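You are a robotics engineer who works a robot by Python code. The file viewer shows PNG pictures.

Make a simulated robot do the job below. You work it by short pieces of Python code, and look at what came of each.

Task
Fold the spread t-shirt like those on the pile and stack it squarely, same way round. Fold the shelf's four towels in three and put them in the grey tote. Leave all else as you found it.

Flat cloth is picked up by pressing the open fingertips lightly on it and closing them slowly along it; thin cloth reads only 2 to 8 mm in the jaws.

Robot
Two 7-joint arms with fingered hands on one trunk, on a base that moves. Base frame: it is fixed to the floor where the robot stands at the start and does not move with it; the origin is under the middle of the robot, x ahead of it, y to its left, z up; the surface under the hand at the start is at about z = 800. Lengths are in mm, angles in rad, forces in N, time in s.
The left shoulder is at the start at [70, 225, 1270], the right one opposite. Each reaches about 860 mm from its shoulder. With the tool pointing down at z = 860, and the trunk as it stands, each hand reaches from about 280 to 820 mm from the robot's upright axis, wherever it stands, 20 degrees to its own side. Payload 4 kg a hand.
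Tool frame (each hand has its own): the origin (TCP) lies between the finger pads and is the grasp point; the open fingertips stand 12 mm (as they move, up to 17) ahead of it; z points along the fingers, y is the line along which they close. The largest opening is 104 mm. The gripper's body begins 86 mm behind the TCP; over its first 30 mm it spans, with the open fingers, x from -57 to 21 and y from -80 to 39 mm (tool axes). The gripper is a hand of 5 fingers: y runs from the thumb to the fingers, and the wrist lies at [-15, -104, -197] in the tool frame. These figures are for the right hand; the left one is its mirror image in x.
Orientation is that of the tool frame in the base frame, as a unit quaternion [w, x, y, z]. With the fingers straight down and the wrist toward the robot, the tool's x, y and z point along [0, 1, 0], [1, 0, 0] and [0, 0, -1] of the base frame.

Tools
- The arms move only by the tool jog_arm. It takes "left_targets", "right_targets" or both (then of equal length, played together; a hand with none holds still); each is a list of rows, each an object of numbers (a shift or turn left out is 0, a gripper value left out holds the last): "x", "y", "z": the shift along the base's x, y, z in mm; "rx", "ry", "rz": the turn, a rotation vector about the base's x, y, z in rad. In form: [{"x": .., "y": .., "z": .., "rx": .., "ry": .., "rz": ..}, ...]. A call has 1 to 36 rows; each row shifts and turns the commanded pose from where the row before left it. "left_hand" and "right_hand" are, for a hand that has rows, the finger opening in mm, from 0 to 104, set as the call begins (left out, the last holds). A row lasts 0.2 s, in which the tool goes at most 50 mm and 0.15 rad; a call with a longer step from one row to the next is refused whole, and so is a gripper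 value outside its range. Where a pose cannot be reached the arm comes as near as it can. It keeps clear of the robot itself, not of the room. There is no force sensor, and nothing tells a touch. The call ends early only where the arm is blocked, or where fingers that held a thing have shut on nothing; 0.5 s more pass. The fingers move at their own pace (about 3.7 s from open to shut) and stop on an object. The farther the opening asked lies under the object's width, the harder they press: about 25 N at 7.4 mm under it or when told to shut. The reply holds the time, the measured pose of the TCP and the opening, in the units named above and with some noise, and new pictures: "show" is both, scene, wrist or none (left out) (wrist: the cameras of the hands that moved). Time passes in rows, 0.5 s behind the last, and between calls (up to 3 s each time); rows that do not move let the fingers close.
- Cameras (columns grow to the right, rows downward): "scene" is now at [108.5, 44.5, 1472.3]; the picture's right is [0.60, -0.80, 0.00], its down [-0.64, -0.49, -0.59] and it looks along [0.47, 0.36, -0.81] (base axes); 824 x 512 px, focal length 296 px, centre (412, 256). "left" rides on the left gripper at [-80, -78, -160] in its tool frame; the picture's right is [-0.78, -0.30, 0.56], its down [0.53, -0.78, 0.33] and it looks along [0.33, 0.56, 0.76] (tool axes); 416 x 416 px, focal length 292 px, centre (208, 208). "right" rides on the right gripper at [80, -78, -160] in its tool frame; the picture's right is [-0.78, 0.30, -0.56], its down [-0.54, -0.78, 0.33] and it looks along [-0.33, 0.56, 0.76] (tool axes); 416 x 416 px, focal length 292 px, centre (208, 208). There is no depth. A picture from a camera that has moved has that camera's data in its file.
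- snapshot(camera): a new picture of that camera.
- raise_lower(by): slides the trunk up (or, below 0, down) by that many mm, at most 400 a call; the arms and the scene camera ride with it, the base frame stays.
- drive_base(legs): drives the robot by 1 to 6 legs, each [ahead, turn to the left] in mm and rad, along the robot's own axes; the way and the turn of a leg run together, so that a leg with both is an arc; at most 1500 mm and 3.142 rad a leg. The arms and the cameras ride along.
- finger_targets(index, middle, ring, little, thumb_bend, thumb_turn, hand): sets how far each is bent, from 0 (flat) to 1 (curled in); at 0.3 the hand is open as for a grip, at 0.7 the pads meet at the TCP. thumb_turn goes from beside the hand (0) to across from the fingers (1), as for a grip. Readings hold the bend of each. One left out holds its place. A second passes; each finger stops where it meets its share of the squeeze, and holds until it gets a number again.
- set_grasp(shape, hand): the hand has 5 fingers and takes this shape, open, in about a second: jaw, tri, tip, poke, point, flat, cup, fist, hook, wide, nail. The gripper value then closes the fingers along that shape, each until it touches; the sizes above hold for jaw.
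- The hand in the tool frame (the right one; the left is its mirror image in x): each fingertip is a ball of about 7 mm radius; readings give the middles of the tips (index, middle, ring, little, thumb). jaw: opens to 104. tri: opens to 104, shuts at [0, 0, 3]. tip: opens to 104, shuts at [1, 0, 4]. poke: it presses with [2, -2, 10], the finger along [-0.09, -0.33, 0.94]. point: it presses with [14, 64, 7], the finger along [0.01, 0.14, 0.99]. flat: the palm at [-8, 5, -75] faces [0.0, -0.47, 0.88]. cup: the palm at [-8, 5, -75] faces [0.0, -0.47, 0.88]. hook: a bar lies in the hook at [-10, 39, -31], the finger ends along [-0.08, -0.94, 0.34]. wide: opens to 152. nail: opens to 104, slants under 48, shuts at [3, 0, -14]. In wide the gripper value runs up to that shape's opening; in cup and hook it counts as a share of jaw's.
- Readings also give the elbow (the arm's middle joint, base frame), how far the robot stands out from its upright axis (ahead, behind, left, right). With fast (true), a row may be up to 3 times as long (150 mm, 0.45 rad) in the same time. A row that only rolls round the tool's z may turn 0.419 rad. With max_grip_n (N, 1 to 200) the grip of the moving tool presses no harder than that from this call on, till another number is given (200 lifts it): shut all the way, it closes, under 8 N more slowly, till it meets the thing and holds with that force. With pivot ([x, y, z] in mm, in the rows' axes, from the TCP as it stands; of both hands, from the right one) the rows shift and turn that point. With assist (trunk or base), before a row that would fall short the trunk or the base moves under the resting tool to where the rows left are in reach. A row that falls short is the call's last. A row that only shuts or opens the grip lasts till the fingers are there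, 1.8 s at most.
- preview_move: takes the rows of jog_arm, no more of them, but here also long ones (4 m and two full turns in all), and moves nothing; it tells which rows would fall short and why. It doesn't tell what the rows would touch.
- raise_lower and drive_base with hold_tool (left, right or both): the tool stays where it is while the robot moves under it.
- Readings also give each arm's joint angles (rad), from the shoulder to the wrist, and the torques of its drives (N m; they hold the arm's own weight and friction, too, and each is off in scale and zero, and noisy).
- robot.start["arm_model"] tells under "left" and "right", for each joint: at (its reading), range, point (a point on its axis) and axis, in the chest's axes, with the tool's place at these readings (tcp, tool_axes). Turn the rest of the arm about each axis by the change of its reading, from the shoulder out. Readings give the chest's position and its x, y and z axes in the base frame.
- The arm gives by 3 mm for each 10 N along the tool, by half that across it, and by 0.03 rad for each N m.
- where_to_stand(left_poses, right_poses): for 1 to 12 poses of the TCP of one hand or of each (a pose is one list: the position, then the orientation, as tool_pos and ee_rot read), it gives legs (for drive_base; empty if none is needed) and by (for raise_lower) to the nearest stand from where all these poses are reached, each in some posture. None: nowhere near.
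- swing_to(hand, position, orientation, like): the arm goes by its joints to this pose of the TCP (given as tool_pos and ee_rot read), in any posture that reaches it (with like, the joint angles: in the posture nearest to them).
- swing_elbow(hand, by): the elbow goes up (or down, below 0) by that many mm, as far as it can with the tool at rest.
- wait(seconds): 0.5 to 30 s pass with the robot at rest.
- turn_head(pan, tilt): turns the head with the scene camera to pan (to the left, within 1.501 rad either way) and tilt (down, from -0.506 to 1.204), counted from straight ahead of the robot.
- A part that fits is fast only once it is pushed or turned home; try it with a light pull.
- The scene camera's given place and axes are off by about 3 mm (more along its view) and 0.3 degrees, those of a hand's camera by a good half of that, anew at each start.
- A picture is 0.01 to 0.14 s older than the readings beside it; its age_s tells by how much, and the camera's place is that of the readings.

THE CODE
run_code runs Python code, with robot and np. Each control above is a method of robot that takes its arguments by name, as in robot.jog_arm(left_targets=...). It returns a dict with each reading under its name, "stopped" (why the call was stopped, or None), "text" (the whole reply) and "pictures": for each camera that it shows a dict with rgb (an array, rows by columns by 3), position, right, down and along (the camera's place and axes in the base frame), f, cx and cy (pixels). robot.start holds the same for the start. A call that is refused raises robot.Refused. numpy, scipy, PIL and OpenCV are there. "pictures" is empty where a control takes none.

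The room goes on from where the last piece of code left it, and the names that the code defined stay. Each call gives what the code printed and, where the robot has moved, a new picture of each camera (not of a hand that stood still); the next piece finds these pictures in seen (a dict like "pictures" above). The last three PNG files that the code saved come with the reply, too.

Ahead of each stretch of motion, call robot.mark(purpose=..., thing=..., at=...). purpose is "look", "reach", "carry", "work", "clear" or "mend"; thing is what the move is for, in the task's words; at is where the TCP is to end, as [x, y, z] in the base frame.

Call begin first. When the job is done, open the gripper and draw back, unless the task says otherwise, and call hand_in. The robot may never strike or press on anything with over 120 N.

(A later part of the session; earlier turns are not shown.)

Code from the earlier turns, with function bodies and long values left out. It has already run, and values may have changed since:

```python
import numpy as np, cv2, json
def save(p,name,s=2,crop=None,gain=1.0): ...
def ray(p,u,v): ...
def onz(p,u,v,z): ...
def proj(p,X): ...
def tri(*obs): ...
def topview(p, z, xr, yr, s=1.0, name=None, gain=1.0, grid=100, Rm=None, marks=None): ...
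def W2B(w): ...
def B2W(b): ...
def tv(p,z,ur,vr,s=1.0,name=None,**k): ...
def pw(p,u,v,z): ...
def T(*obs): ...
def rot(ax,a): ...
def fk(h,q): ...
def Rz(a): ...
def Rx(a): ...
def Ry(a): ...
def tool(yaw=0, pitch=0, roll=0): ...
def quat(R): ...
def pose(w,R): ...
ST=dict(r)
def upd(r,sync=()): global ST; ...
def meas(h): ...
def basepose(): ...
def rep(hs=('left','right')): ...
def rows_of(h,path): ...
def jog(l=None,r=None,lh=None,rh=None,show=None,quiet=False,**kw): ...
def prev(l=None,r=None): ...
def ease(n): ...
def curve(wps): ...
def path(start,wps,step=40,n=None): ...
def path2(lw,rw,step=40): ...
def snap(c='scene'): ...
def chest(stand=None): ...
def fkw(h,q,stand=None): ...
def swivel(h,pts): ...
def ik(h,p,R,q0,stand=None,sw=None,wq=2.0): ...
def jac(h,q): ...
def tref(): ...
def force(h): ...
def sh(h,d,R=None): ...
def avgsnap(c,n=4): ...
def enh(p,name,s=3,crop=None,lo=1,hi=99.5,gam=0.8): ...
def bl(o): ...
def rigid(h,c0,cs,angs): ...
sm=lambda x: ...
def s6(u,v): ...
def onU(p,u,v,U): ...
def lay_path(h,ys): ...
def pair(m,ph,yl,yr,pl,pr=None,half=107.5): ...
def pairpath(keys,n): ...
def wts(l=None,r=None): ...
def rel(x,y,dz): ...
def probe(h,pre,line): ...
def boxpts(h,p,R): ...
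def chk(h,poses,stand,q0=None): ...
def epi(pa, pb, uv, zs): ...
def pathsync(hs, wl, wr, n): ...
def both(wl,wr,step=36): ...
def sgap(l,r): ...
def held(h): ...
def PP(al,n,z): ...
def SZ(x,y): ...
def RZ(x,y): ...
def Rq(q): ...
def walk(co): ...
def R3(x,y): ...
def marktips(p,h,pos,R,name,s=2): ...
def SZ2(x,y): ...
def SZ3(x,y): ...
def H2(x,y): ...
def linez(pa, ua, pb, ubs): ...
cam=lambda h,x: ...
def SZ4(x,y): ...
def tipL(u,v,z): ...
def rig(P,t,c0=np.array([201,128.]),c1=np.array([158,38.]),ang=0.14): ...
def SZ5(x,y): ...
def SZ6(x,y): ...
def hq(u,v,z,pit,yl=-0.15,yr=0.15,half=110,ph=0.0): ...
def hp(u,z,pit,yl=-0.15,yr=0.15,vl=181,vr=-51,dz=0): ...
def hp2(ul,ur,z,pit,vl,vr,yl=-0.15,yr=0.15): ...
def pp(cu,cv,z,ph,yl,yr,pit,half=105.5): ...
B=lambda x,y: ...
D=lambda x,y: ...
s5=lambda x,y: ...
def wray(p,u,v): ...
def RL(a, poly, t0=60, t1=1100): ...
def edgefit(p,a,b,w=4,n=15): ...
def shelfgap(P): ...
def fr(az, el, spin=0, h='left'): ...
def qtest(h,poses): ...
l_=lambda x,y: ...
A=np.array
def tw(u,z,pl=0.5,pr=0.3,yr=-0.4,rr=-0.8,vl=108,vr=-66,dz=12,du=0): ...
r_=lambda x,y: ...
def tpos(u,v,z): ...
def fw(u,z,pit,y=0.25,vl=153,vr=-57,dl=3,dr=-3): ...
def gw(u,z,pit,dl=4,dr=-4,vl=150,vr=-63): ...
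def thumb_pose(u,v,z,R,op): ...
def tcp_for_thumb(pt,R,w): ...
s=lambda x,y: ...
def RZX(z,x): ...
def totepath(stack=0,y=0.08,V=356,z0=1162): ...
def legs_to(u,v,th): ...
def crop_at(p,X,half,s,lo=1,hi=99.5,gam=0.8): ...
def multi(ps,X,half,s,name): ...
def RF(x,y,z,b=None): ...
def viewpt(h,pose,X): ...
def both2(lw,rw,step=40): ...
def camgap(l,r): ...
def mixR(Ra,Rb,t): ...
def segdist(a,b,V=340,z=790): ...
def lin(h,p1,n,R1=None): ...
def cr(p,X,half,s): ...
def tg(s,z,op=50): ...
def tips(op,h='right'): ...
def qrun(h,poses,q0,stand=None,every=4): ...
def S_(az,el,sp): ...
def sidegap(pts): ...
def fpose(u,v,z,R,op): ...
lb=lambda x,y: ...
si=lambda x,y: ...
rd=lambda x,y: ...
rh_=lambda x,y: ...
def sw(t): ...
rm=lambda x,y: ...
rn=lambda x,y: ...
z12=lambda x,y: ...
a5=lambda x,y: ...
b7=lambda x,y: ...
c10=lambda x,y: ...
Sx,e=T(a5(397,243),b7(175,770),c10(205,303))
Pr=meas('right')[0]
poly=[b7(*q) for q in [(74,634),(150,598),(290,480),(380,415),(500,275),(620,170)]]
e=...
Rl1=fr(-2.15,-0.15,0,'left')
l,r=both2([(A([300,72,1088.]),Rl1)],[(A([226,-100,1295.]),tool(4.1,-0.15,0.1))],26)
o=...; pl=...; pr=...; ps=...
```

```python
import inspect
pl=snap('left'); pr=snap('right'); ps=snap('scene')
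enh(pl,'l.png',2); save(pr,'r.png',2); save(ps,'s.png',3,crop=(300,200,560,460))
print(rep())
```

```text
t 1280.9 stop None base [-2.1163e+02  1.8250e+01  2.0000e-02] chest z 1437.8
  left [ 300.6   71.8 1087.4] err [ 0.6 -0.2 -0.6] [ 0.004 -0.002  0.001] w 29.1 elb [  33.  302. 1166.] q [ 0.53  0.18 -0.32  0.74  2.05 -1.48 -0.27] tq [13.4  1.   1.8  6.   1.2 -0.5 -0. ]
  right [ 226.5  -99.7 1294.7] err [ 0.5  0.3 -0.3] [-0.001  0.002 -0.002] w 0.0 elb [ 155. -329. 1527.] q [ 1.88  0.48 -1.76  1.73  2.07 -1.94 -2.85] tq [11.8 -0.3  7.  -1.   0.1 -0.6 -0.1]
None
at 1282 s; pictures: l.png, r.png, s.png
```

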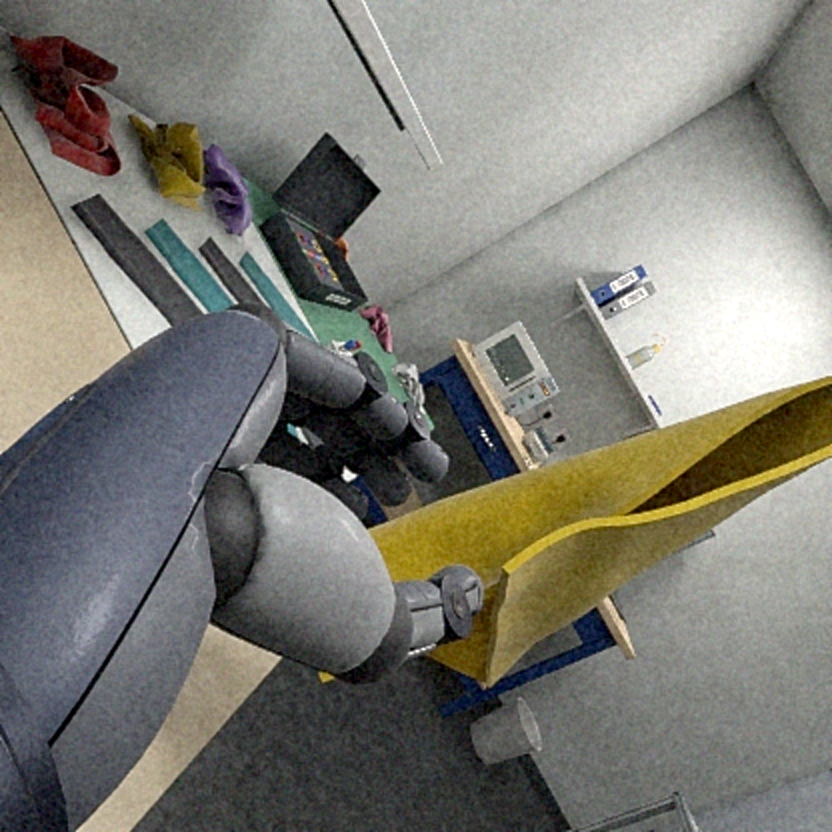

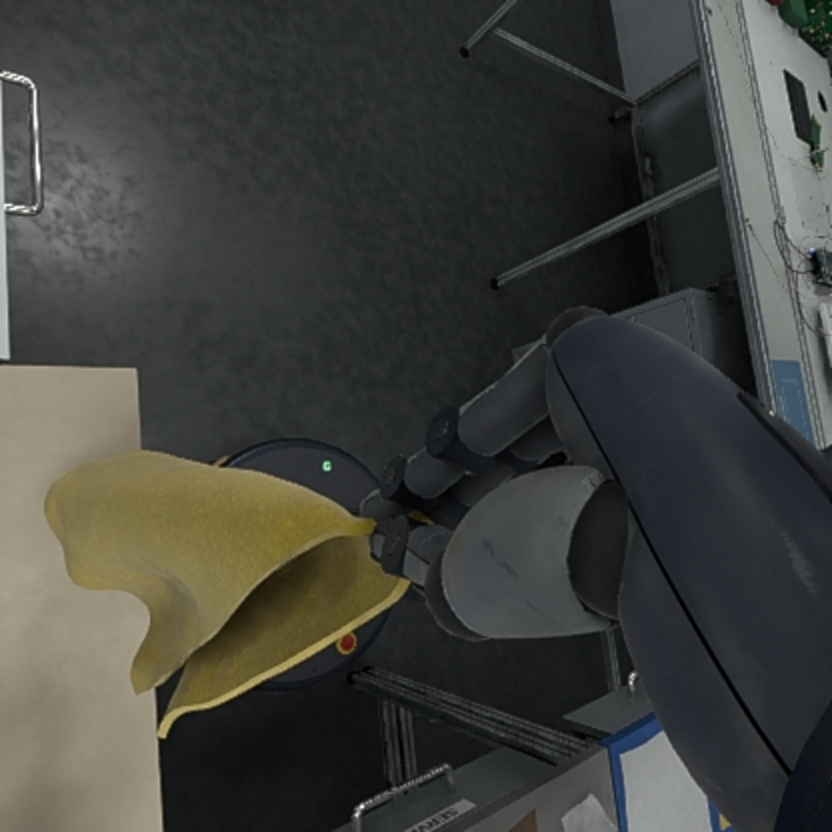

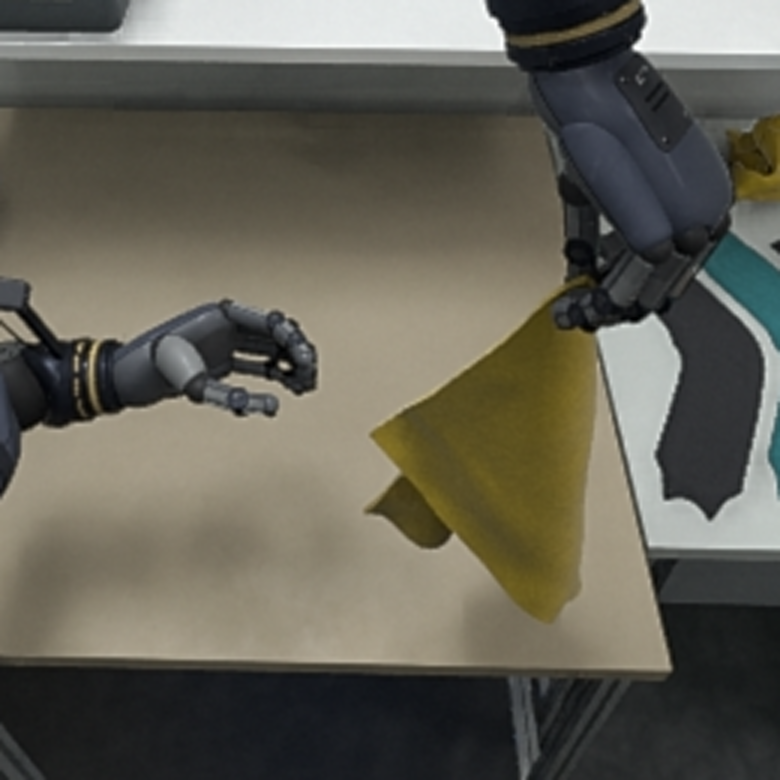

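```python
S,e=T((pl,252,286),(pr,81.5,368),(ps,423.7,344.7));print(S,e)
print(T((pl,252,286),(pr,81.5,368)),T((pl,252,286),(ps,423.7,344.7)),T((pr,81.5,368),(ps,423.7,344.7)))
for h,p in(('l',pl),('r',pr)):
    print(h,proj(p,W2B(S)))
enh(pl,'l.png',5,crop=(200,200,416,380)); save(pr,'r.png',5,crop=(10,200,230,390),gain=1.4)
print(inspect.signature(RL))
```

```text
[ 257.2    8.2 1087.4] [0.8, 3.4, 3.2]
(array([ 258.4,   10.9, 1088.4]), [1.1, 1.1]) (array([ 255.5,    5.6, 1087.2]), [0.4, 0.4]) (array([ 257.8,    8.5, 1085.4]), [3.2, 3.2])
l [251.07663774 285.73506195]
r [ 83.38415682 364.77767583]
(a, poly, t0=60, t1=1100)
at 1282 s; pictures: l.png, r.png
```

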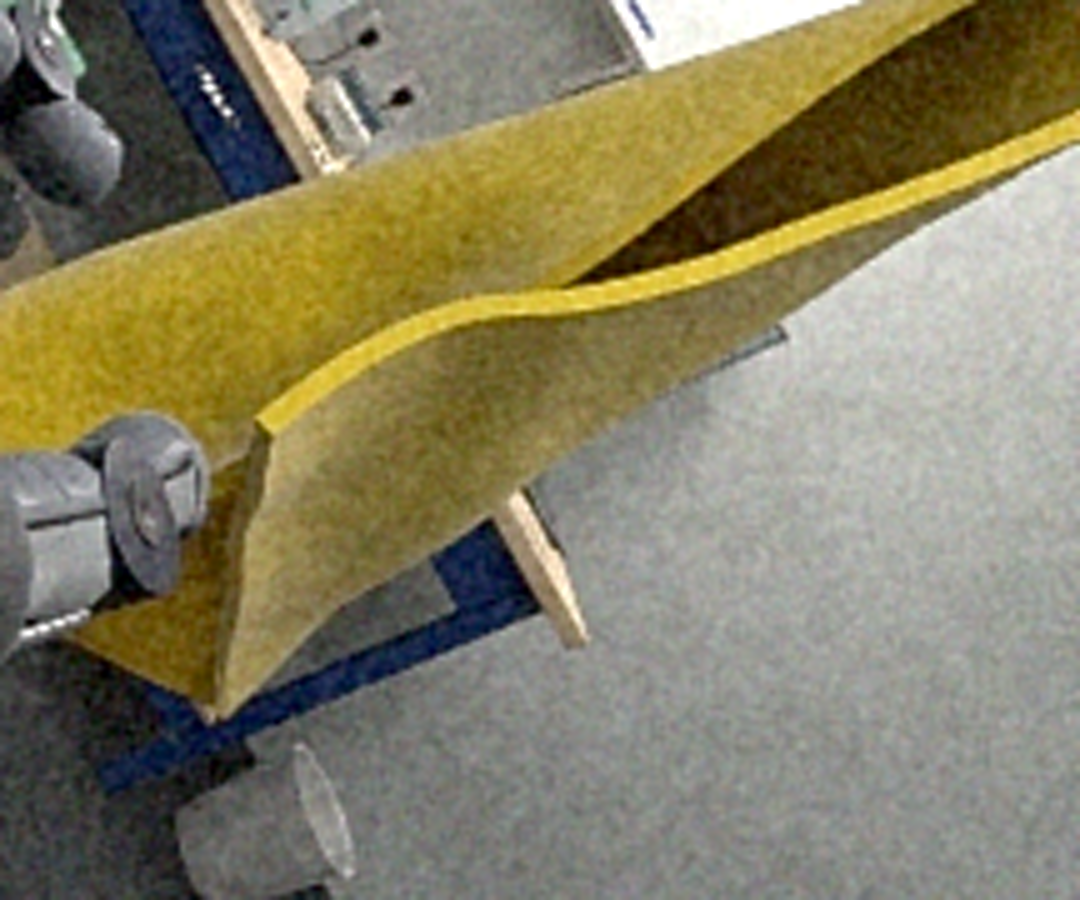

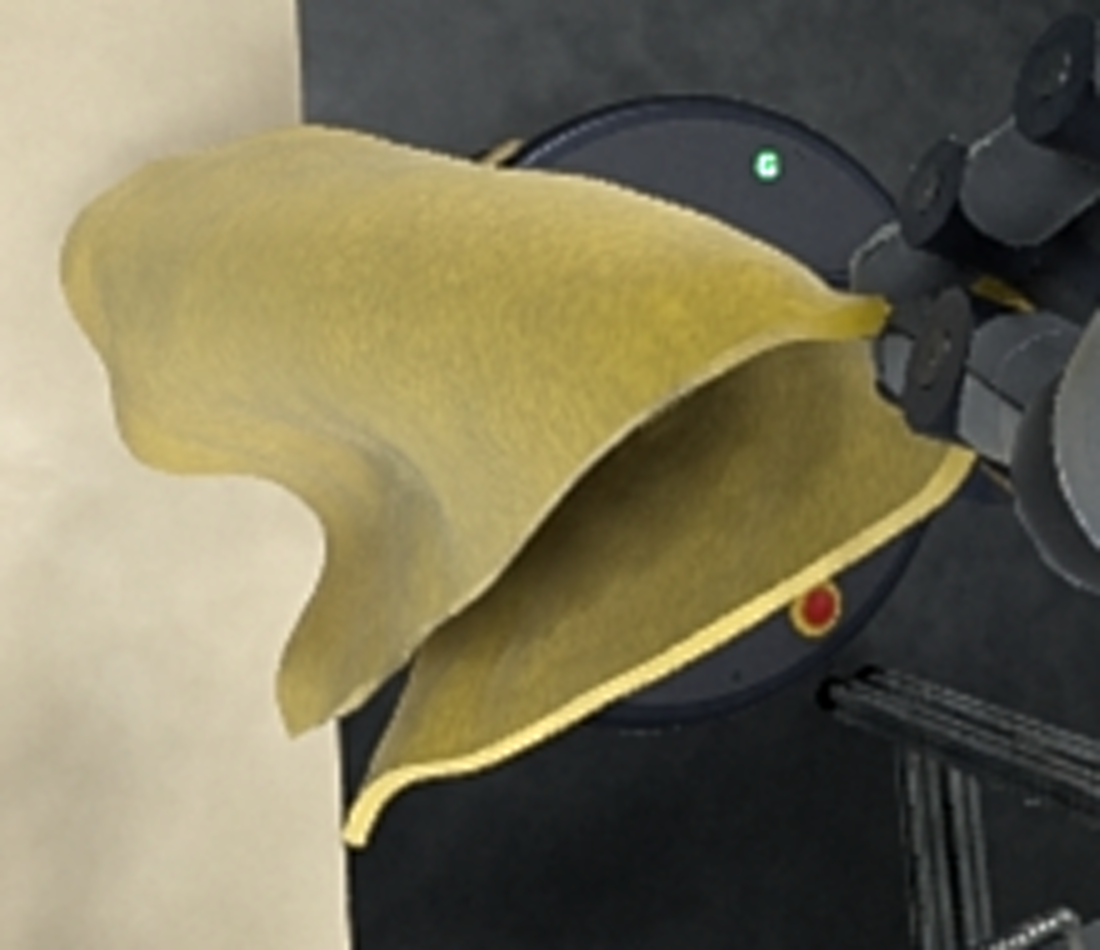

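```python
hem_s=[(423.7,344.7),(440,334.3),(456.7,323.3),(476.7,306),(486,297)]
long_s=[(423.7,344.7),(436.7,359.3),(450,376.7),(466.7,395),(483.3,407.3)]
hem_r=[(81,368),(84,361),(89,355.5),(104,353),(120,345),(150,329),(180,309),(203,292)]
for u,v in[(262,277),(274,270),(294,261),(320,259),(360,246)]:
    print('hem',(u,v),RL((pl,u,v),[(ps,*q) for q in hem_s]) if False else None)
try:
    print(RL((pl,274,270),[(ps,*q) for q in hem_s]))
except Exception as ex: print(ex)
import dis
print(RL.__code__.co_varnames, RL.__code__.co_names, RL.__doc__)
```

```text
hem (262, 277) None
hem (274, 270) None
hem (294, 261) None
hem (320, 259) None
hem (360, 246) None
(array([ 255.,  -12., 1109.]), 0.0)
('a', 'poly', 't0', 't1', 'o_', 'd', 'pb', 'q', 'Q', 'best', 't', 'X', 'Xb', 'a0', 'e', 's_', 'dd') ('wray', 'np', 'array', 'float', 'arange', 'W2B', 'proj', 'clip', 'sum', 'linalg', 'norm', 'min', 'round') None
at 1282 s; pictures: none, as the robot has not moved
```

```python
for u,v in[(262,277),(274,270),(294,261),(320,259),(360,246)]:
    print('hem',(u,v),RL((pl,u,v),[(ps,*q) for q in hem_s]),RL((pl,u,v),[(pr,*q) for q in hem_r]))
for u,v in[(249,304),(246,324),(243,342)]:
    print('long',(u,v),RL((pl,u,v),[(ps,*q) for q in long_s]))
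oth_r=[(69,347),(80,341),(92,331),(108,316),(125,296),(148,278),(170,268)]
for u,v in[(316,256),(335,243),(350,232),(375,213)]:
    print('oth',(u,v),RL((pl,u,v),[(pr,*q) for q in oth_r]))
print(T((pr,69,347),(ps,422.3,370.3)))
```

```text
hem (262, 277) (array([ 257.,   -4., 1097.]), 0.1) (array([ 258.,    0., 1098.]), 0.1)
hem (274, 270) (array([ 255.,  -12., 1109.]), 0.0) (array([ 257.,   -6., 1110.]), 0.1)
hem (294, 261) (array([ 252.,  -22., 1128.]), 0.0) (array([ 255.,  -11., 1129.]), 0.2)
hem (320, 259) (array([ 242.,  -25., 1150.]), 0.0) (array([ 245.,  -18., 1149.]), 0.2)
hem (360, 246) (array([ 233.,  -41., 1188.]), 0.1) (array([ 235.,  -34., 1187.]), 0.1)
long (249, 304) (array([ 235.,  -19., 1071.]), 0.0)
long (246, 324) (array([ 207.,  -48., 1049.]), 0.0)
long (243, 342) (array([ 160., -116., 1013.]), 0.0)
oth (316, 256) (array([ 238.,  -56., 1148.]), 0.0)
oth (335, 243) (array([ 239.,  -66., 1172.]), 0.0)
oth (350, 232) (array([ 240.,  -73., 1191.]), 0.0)
oth (375, 213) (array([ 245.,  -81., 1223.]), 0.0)
(array([251.1,   9.5, 982.4]), [3.6, 3.6])
at 1282 s; pictures: none, as the robot has not moved
```

```python
for u,v in oth_r[:5]:
    print((u,v),[np.round(pw(pr,u,v,z)) for z in (1120,1090,1060,1030)])
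S=A([257,8.5,1087.3]); dg=A([-0.415,-0.87,0.26]);dg/=np.linalg.norm(dg)
for sp in(-0.25,0.25):
    R=fr(-2.1,-0.2,sp,'left');print(sp,R[:,1].round(2),R[:,2].round(2),qtest('left',[(S-20*dg,R),(S+21*dg,R)]))
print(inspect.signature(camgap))
```

```text
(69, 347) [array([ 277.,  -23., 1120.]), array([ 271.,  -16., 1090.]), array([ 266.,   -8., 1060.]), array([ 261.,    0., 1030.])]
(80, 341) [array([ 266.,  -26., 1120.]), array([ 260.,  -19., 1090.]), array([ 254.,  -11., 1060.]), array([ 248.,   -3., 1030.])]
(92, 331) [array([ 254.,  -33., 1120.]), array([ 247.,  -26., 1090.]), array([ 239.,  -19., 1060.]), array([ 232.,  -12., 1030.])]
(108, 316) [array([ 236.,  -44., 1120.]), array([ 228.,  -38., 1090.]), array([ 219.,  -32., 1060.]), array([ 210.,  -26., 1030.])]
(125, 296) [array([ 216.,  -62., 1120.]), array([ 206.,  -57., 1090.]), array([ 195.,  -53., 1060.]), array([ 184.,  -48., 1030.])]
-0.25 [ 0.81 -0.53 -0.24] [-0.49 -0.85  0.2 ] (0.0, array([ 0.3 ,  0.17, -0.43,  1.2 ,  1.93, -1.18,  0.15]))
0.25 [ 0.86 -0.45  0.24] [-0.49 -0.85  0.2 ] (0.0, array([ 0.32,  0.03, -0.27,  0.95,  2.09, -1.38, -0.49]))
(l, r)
at 1282 s; pictures: none, as the robot has not moved
```

```python
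Rl2=fr(-2.1,-0.2,-0.2,'left')
robot.mark(purpose='reach',thing='yellow towel, second corner',at=list(W2B(S+19*dg)))
P=path('left',[(S-24*dg,Rl2)],step=22)
o=jog(l=P,lh=27)
pl=snap('left'); pr=snap('right'); ps=snap('scene')
enh(pl,'l.png',5,crop=(140,170,356,370)); save(pr,'r.png',5,crop=(10,236,230,416),gain=1.4); save(ps,'s.png',6,crop=(360,280,500,420))
```

```text
t 1283.2 stop None base [-2.1163e+02  1.8250e+01  2.0000e-02] chest z 1437.8
  left [ 267.7   29.4 1081.2] err [0.7 0.  0.2] [-0.002 -0.004  0.   ] w 27.8 elb [ -17.  304. 1139.] q [ 0.35  0.18 -0.37  1.05  1.98 -1.29  0.02] tq [11.  -0.1  1.6  6.3  1.1 -0.3 -0.1]
at 1283 s; pictures: scene, left, l.png, r.png, s.png
```

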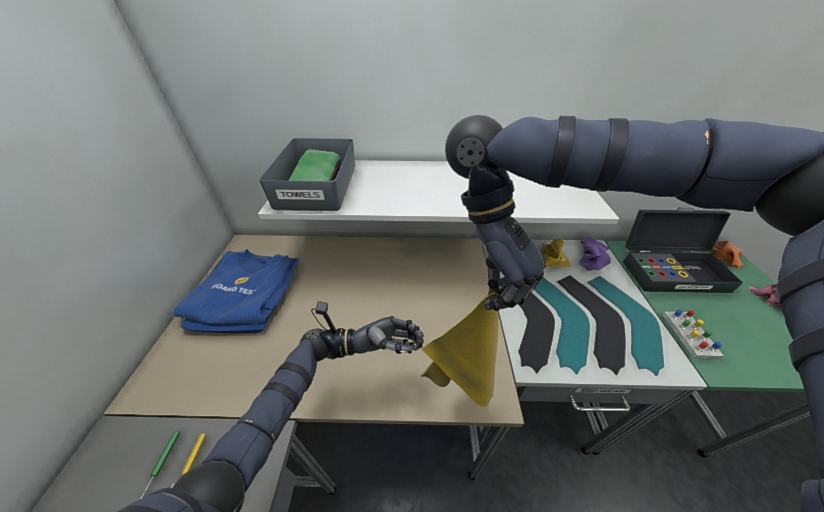

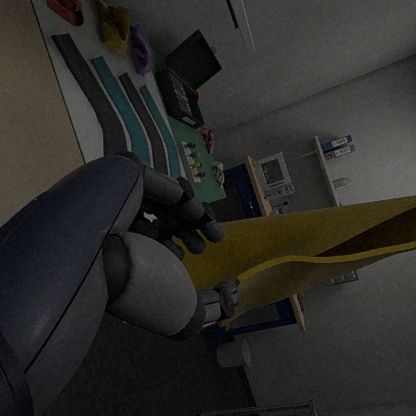

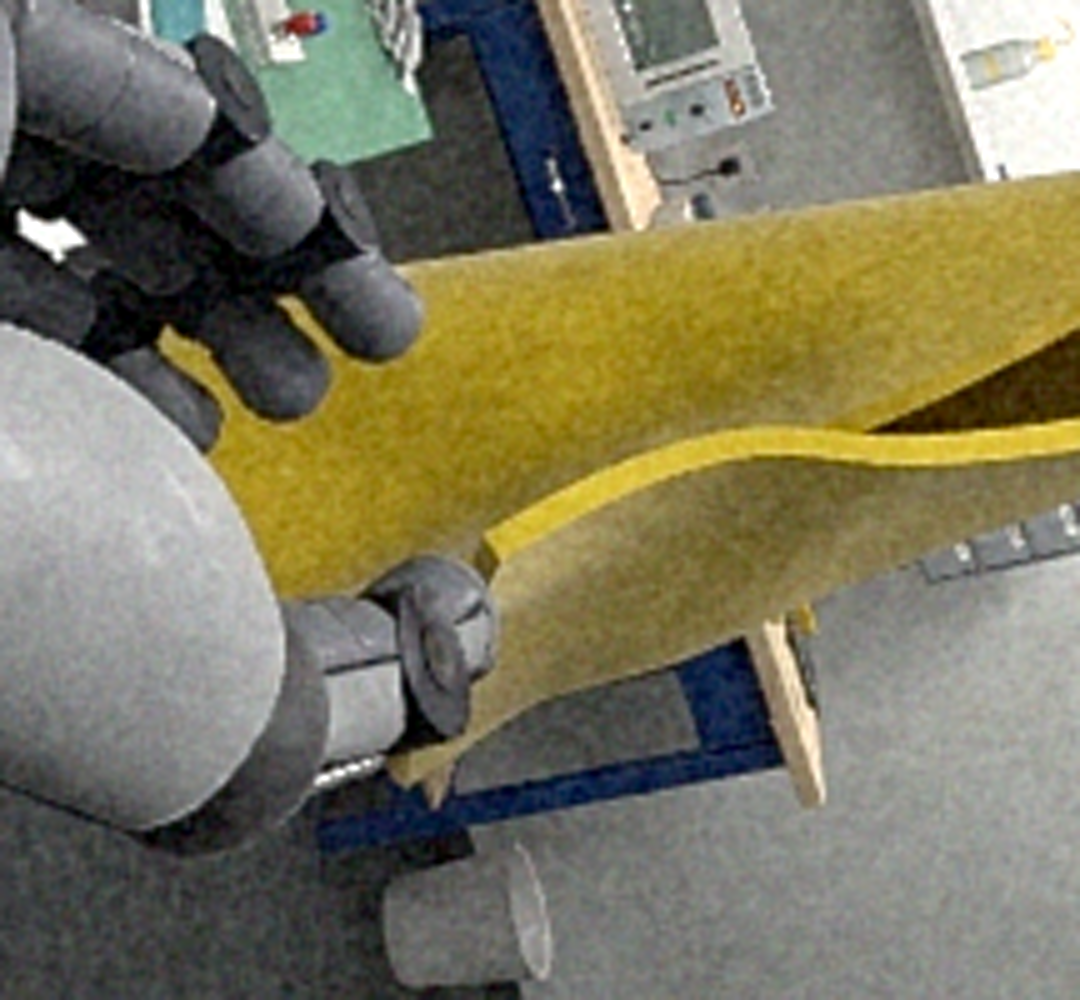

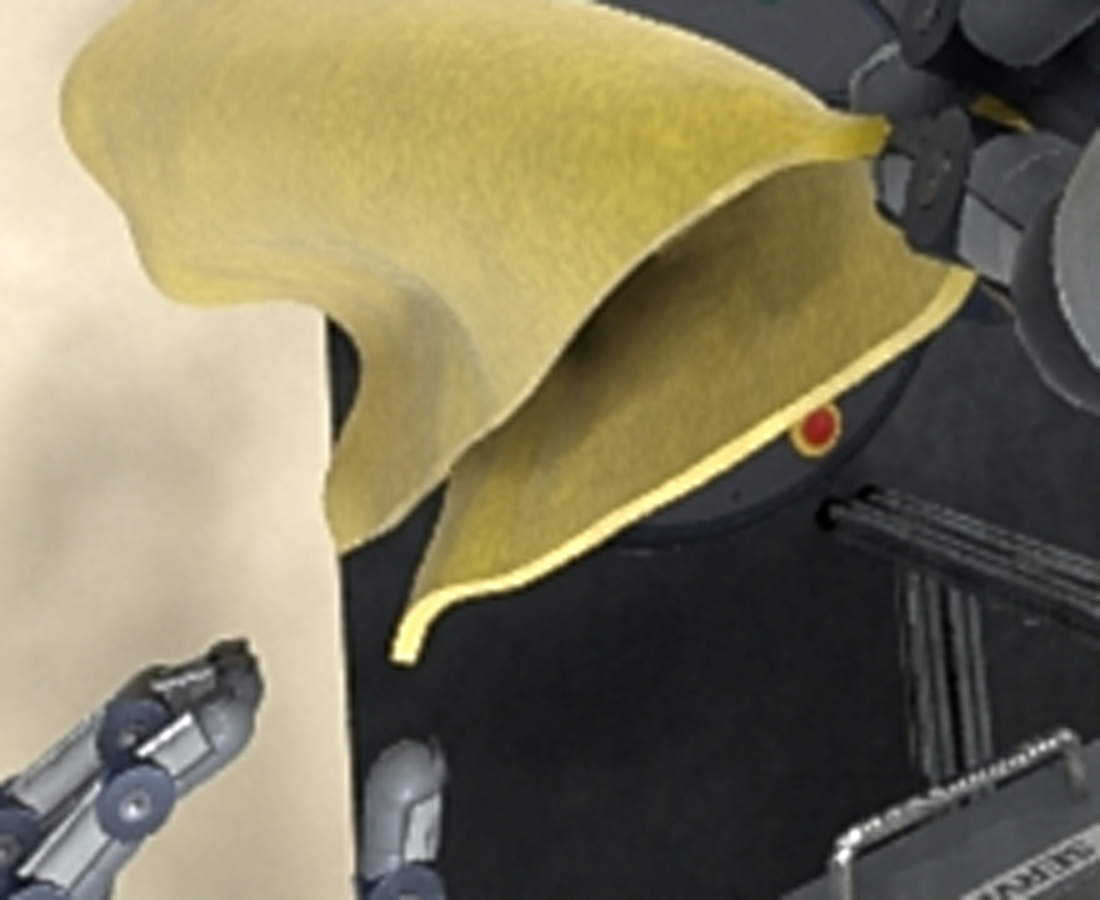

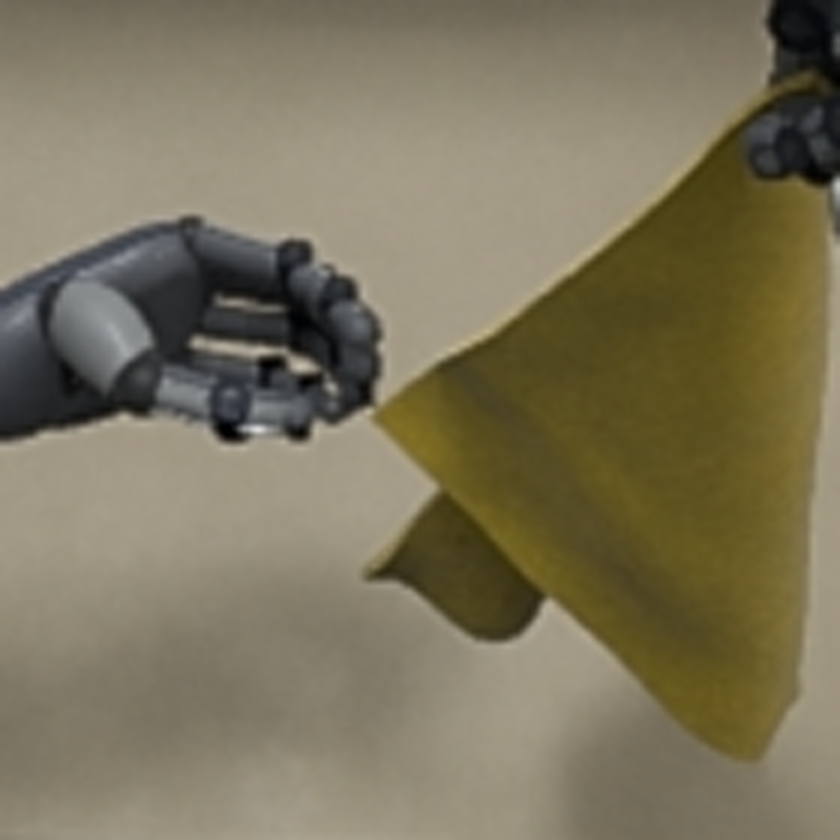

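```python
def ytip(p):
    im=p['rgb'].astype(int); m=(im[...,0]-im[...,2]>70)&(im[...,0]>150)&(im[...,1]>140)
    m[:340]=False; m[:,:60]=False; m[:,125:]=False
    ys,xs=np.nonzero(m); k=ys>=ys.max()-1
    return xs[k].mean(),ys[k].mean()
robot.wait(seconds=4)
for i in range(10):
    pr=snap('right'); print(ytip(pr))
pl=snap('left'); pr=snap('right'); ps=snap('scene')
enh(pl,'l.png',5,crop=(140,170,356,370)); save(pr,'r.png',5,crop=(10,236,230,416),gain=1.4); save(ps,'s.png',6,crop=(360,280,500,420))
```

```text
(np.float64(81.0), np.float64(367.5))
(np.float64(80.8), np.float64(367.4))
(np.float64(81.33333333333333), np.float64(367.3333333333333))
(np.float64(81.0), np.float64(367.25))
(np.float64(81.0), np.float64(367.5))
(np.float64(81.33333333333333), np.float64(367.3333333333333))
(np.float64(80.8), np.float64(367.4))
(np.float64(82.33333333333333), np.float64(364.3333333333333))
(np.float64(80.8), np.float64(367.4))
(np.float64(81.0), np.float64(367.5))
at 1287 s; pictures: scene, l.png, r.png, s.png
```

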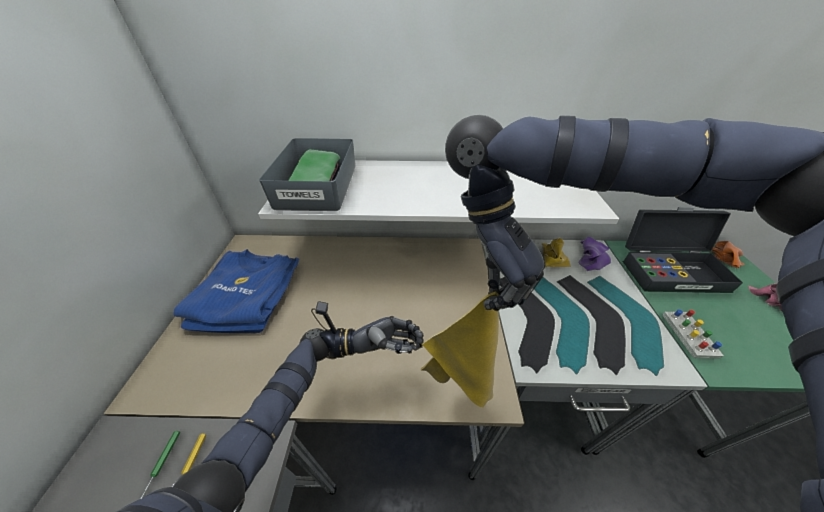

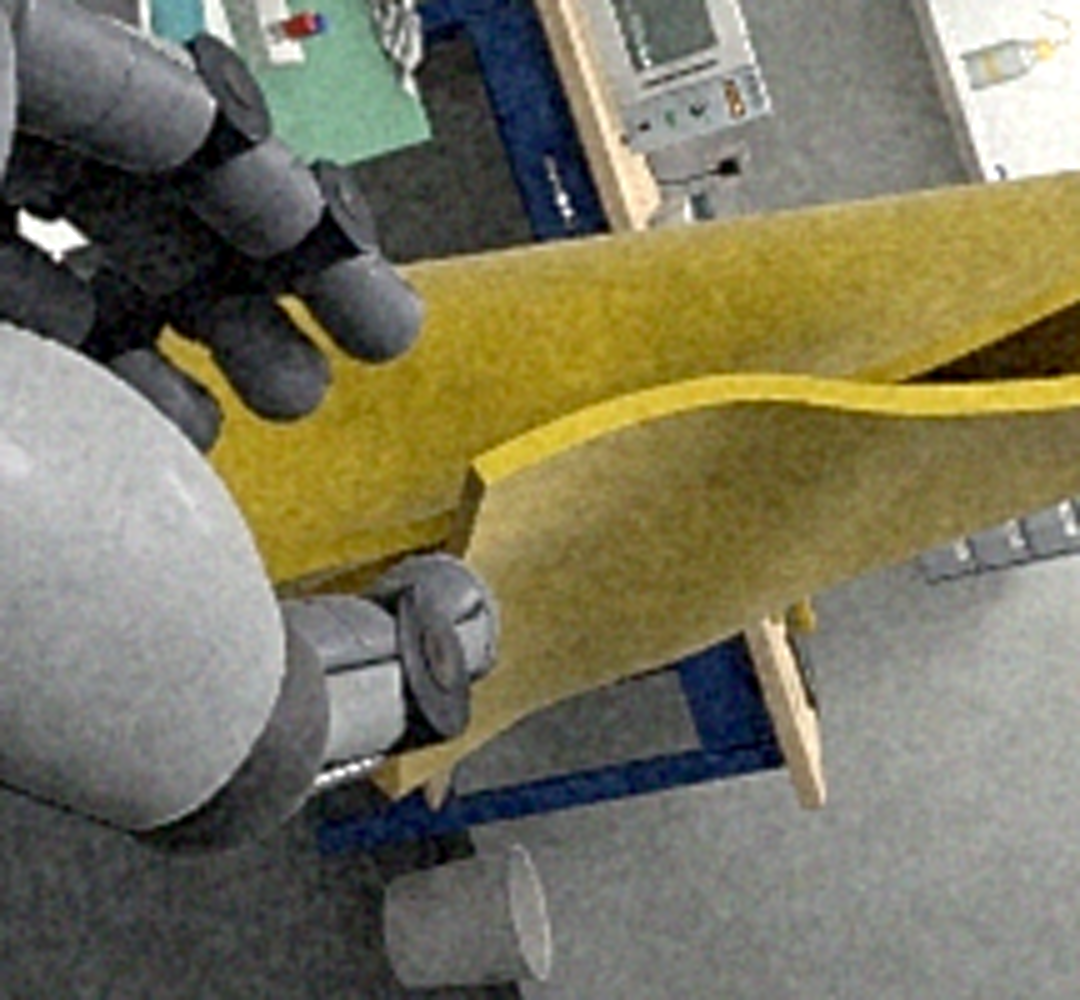

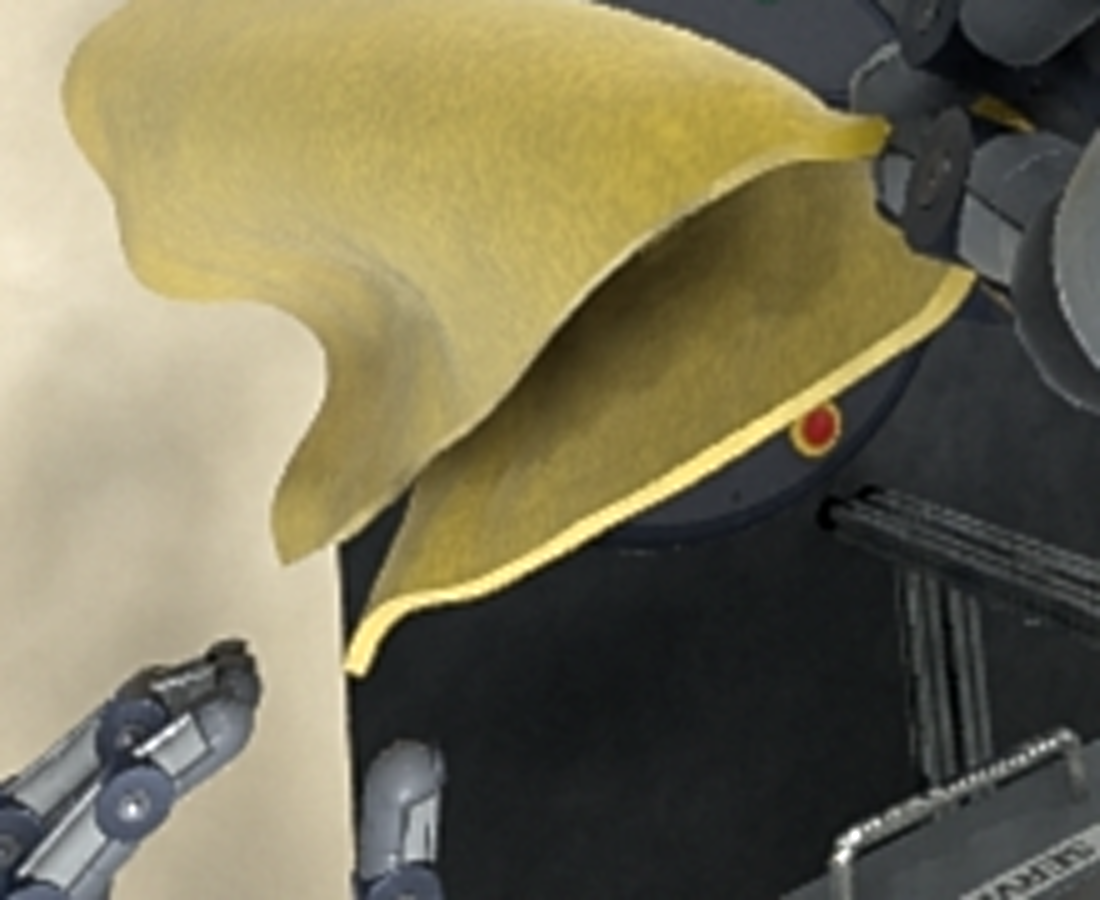

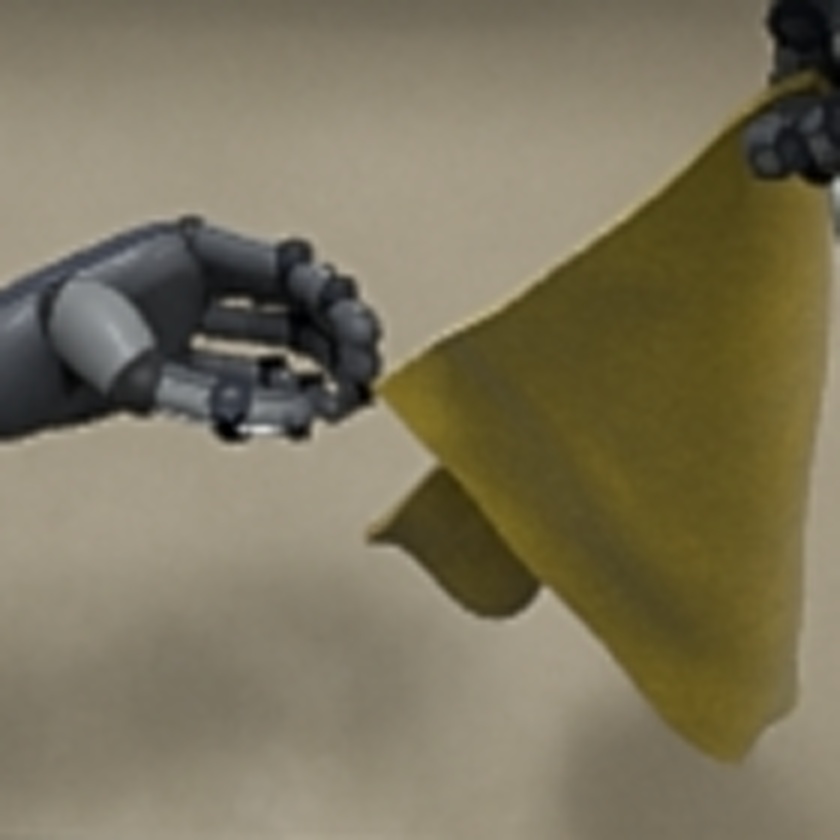

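```python
S2,e=T((pl,235.6,264),(ps,423.2,345));S3,e3=T((pl,235.6,264),(pr,81,369.5));print(S2,e,S3,e3)
p0,R0=meas('left')
for X in(S2,S3): print((R0.T@(X-p0)).round(1))
print(R0.T@dg)
hem_s=[(423.2,345),(433,338),(443,331),(460,319),(476,304)]
long_s=[(423.2,345),(435,359),(450,378),(467,395)]
for u,v in[(250,256),(266,249),(284,245),(310,247)]:
    X=RL((pl,u,v),[(ps,*q) for q in hem_s])[0];print('hem',X,(R0.T@(X-p0)).round(1))
for u,v in[(233,272),(232,280)]:
    X=RL((pl,u,v),[(ps,*q) for q in long_s])[0];print('long',X,(R0.T@(X-p0)).round(1))
oth_r=[(67,349),(80,341),(92,330),(108,318),(125,296),(148,278),(170,268)]
for u,v in[(198,286),(214,280),(228,277),(324,246),(350,234)]:
    X=RL((pl,u,v),[(pr,*q) for q in oth_r]);print('oth',X,(R0.T@(X[0]-p0)).round(1))
```

```text
[ 255.5    6.3 1087.8] [1.4, 1.4] [ 259.2   11.8 1089.7] [1.2, 1.2]
[-1.5  0.9 26.9]
[-4.7  0.7 20.8]
[-0.07935765  0.06769888  0.99454473]
hem [ 257.   -5. 1098.] [-10.9   6.2  37.7]
hem [ 258.  -13. 1110.] [-22.2   9.   46.4]
hem [ 255.  -20. 1124.] [-34.4   7.5  56.6]
hem [ 248.  -23. 1142.] [-49.6  -0.1  66.1]
long [ 251.    2. 1084.] [ 3.6  0.2 32. ]
long [ 243.   -6. 1079.] [11.1 -1.2 41.7]
oth (array([ 243.,  -13., 1047.]), 0.1) [42.4  8.6 41.3]
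oth (array([ 243.,  -18., 1060.]), 0.0) [30.2  8.7 48.1]
oth (array([ 241.,  -23., 1071.]), 0.0) [20.5  7.6 55.5]
oth (array([ 238.,  -57., 1153.]), 0.1) [-55.1   7.5 102. ]
oth (array([ 240.,  -67., 1178.]), 0.0) [-79.    9.7 114.4]
at 1287 s; pictures: none, as the robot has not moved
```

```python
tgt=p0+R0@A([-2,2.5,43.0]);print(tgt)
robot.mark(purpose='reach',thing='yellow towel, second corner',at=list(W2B(tgt)))
P=lin('left',tgt,4)
o=jog(l=P,quiet=True)
o=jog(l=[P[-1]]*2,lh=0)
print([l for l in o['text'].split('\n') if 'tip' in l.lower()][:3])
pl=snap('left'); pr=snap('right'); ps=snap('scene')
enh(pl,'l.png',5,crop=(140,170,356,370)); save(pr,'r.png',5,crop=(10,236,230,416),gain=1.4); save(ps,'s.png',6,crop=(360,280,500,420))
print({k:np.round(v,1) for k,v in o.items() if 'tip' in k})
```

```text
[ 248.95083145   -8.12270482 1091.16523713]
t 1290.5 stop None base [-2.1163e+02  1.8250e+01  2.0000e-02] chest z 1437.8
  left [ 249.7   -8.3 1090.8] err [ 0.8 -0.1 -0.4] [-0.003 -0.004 -0.001] w 0.0 elb [ -35.  291. 1130.] q [ 0.3   0.15 -0.4   1.17  1.94 -1.2   0.07] tq [10.2 -0.3  1.6  6.7  1.1 -0.2  0. ]
['left_fingertips: [[-7.3, 5.4, 4.8], [10.3, 4.7, 4.1], [28.6, -0.3, 1.4], [44.0, 2.5, -11.5], [0.0, -8.6, 3.1]]', 'right_fingertips: [[7.2, 4.6, 5.3], [-10.1, 2.0, 3.6], [-27.3, -0.9, 0.4], [-42.4, 2.1, -12.5], [1.0, -3.1, 1.5]]']
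{'left_fingertips': array([[ -7.3,   5.4,   4.8],
       [ 10.3,   4.7,   4.1],
       [ 28.6,  -0.3,   1.4],
       [ 44. ,   2.5, -11.5],
       [  0. ,  -8.6,   3.1]]), 'right_fingertips': array([[  7.2,   4.6,   5.3],
       [-10.1,   2. ,   3.6],
       [-27.3,  -0.9,   0.4],
       [-42.4,   2.1, -12.5],
       [  1. ,  -3.1,   1.5]])}
at 1291 s; pictures: scene, left, l.png, r.png, s.png
```

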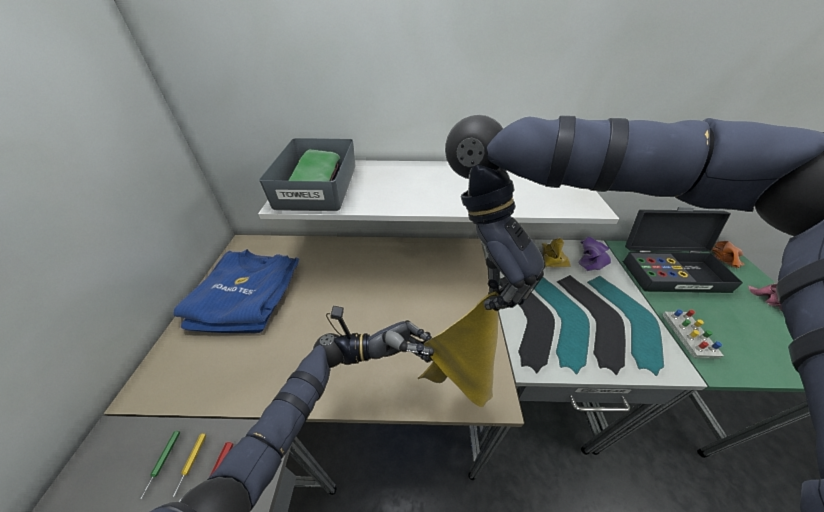

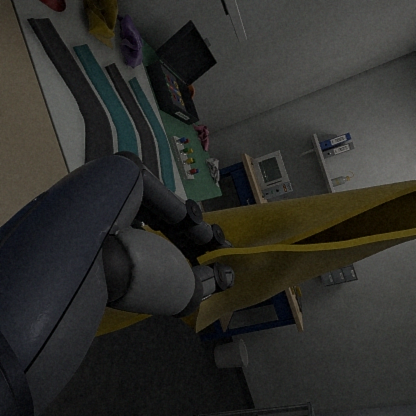

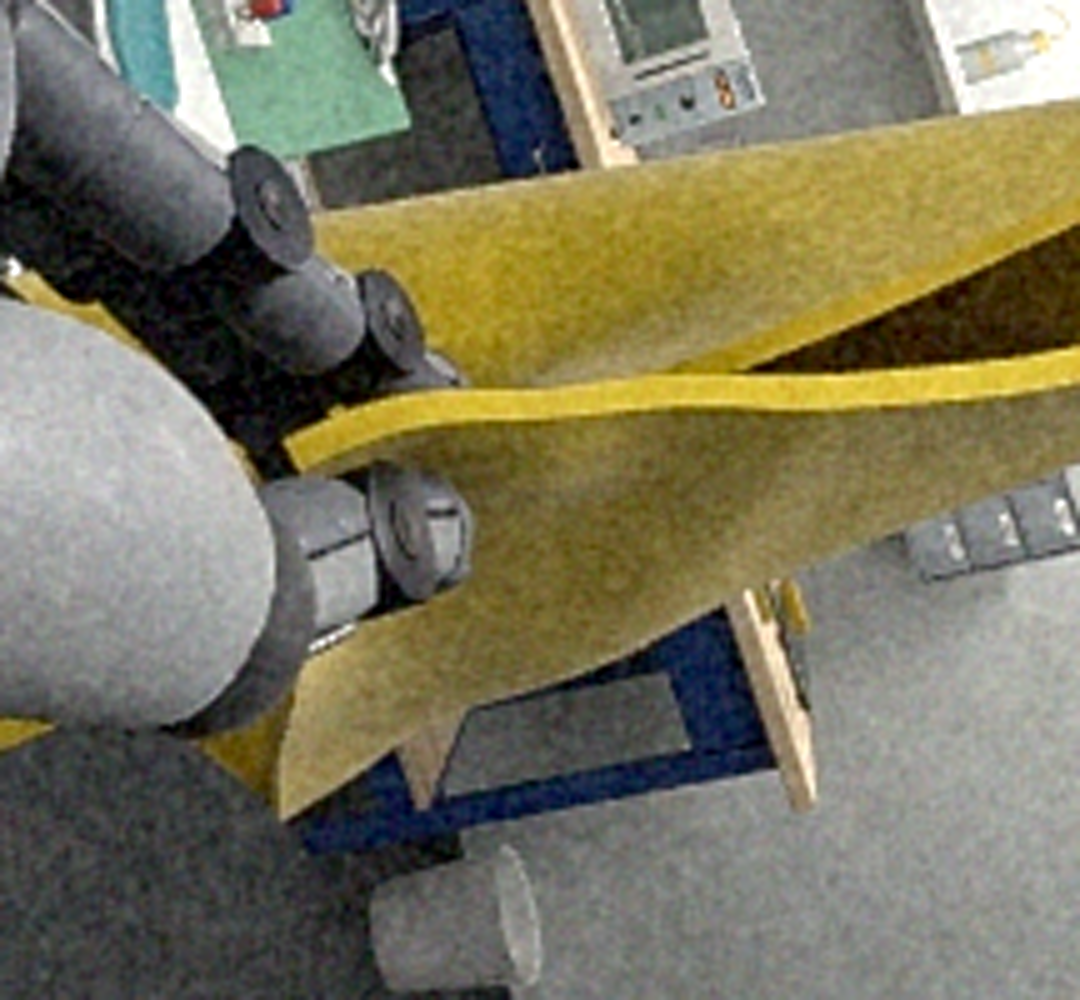

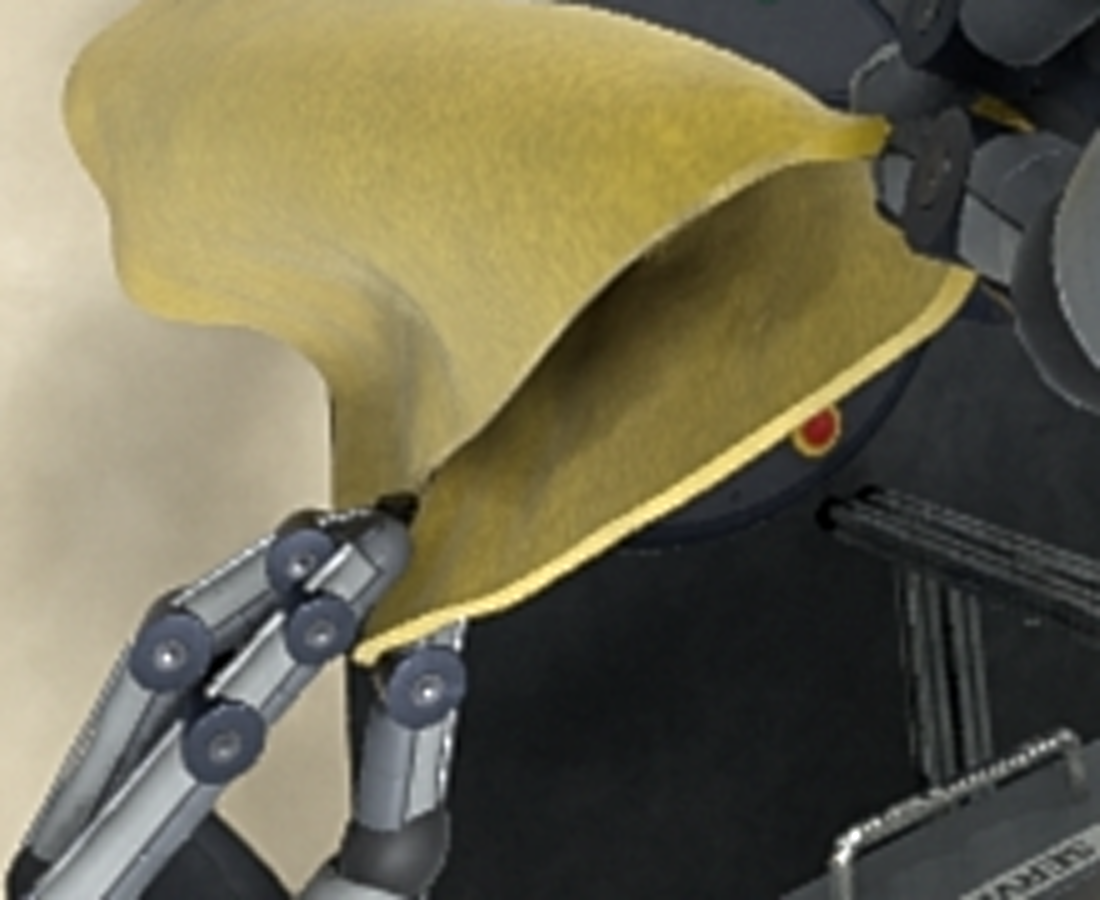

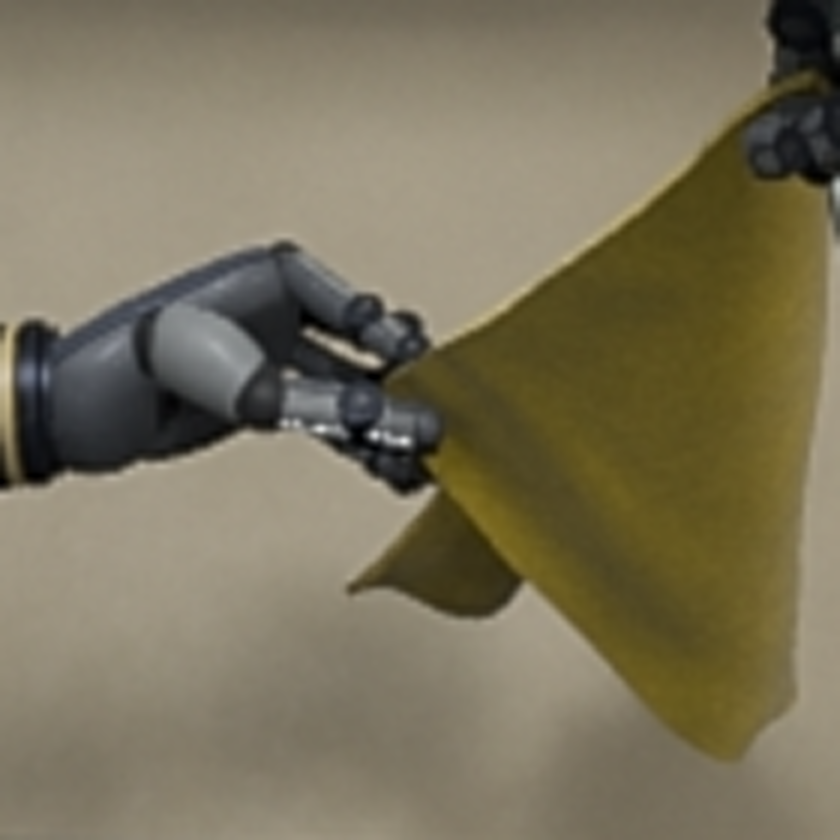

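```python
Lh=tool(-0.25,0.25,0.55); Rh=tool(3.14,-0.1,0.6)
wl=[((240,48,1106),mixR(Rl2,Lh,0.3)),((215,100,1135),mixR(Rl2,Lh,0.65)),((172,134,1165),Lh)]
wr=[((229,-82,1262),tool(3.75,-0.15,0.22)),((215,-70,1212),tool(3.35,-0.14,0.42)),((165,-68,1165),Rh)]
wl=[(A(p,float),R) for p,R in wl];wr=[(A(p,float),R) for p,R in wr]
a,b=both(wl,wr,step=24);print(len(a))
print([round(np.linalg.norm(x[0]-y[0])) for x,y in zip(a,b)])
print([round(camgap(x,y)) for x,y in zip(a,b)])
o=prev(a,b)
qrun('left',a,ST['left_joint angles'],every=3);qrun('right',b,ST['right_joint angles'],every=3)
```

```text
13
[223, 218, 211, 205, 199, 193, 188, 187, 188, 191, 196, 200, 202]
Traceback (most recent call last):
  File "code472", line 7, in <module>
    print([round(camgap(x,y)) for x,y in zip(a,b)])
                 ~~~~~~^^^^^
  File "code331", line 4, in camgap
    def camgap(l,r): return round(min(np.linalg.norm(cam('left',a)-cam('right',b_)) for a,b_ in zip(l,r)))
                                  ~~~^^^^^^^^^^^^^^^^^^^^^^^^^^^^^^^^^^^^^^^^^^^^^^^^^^^^^^^^^^^^^^^^^^^^
  File "code331", line 4, in <genexpr>
    def camgap(l,r): return round(min(np.linalg.norm(cam('left',a)-cam('right',b_)) for a,b_ in zip(l,r)))
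                                                     ~~~^^^^^^^^^^
  File "code180", line 5, in <lambda>
    cam=lambda h,x: x[0]+x[1]@np.array([-80 if h=='left' else 80,-78,-160])
                         ~~~~^~~~~~~~~~~~~~~~~~~~~~~~~~~~~~~~~~~~~~~~~~~~~~
ValueError: matmul: Input operand 0 does not have enough dimensions (has 0, gufunc core with signature (n?,k),(k,m?)->(n?,m?) requires 1)
at 1291 s; pictures: none, as the robot has not moved
```

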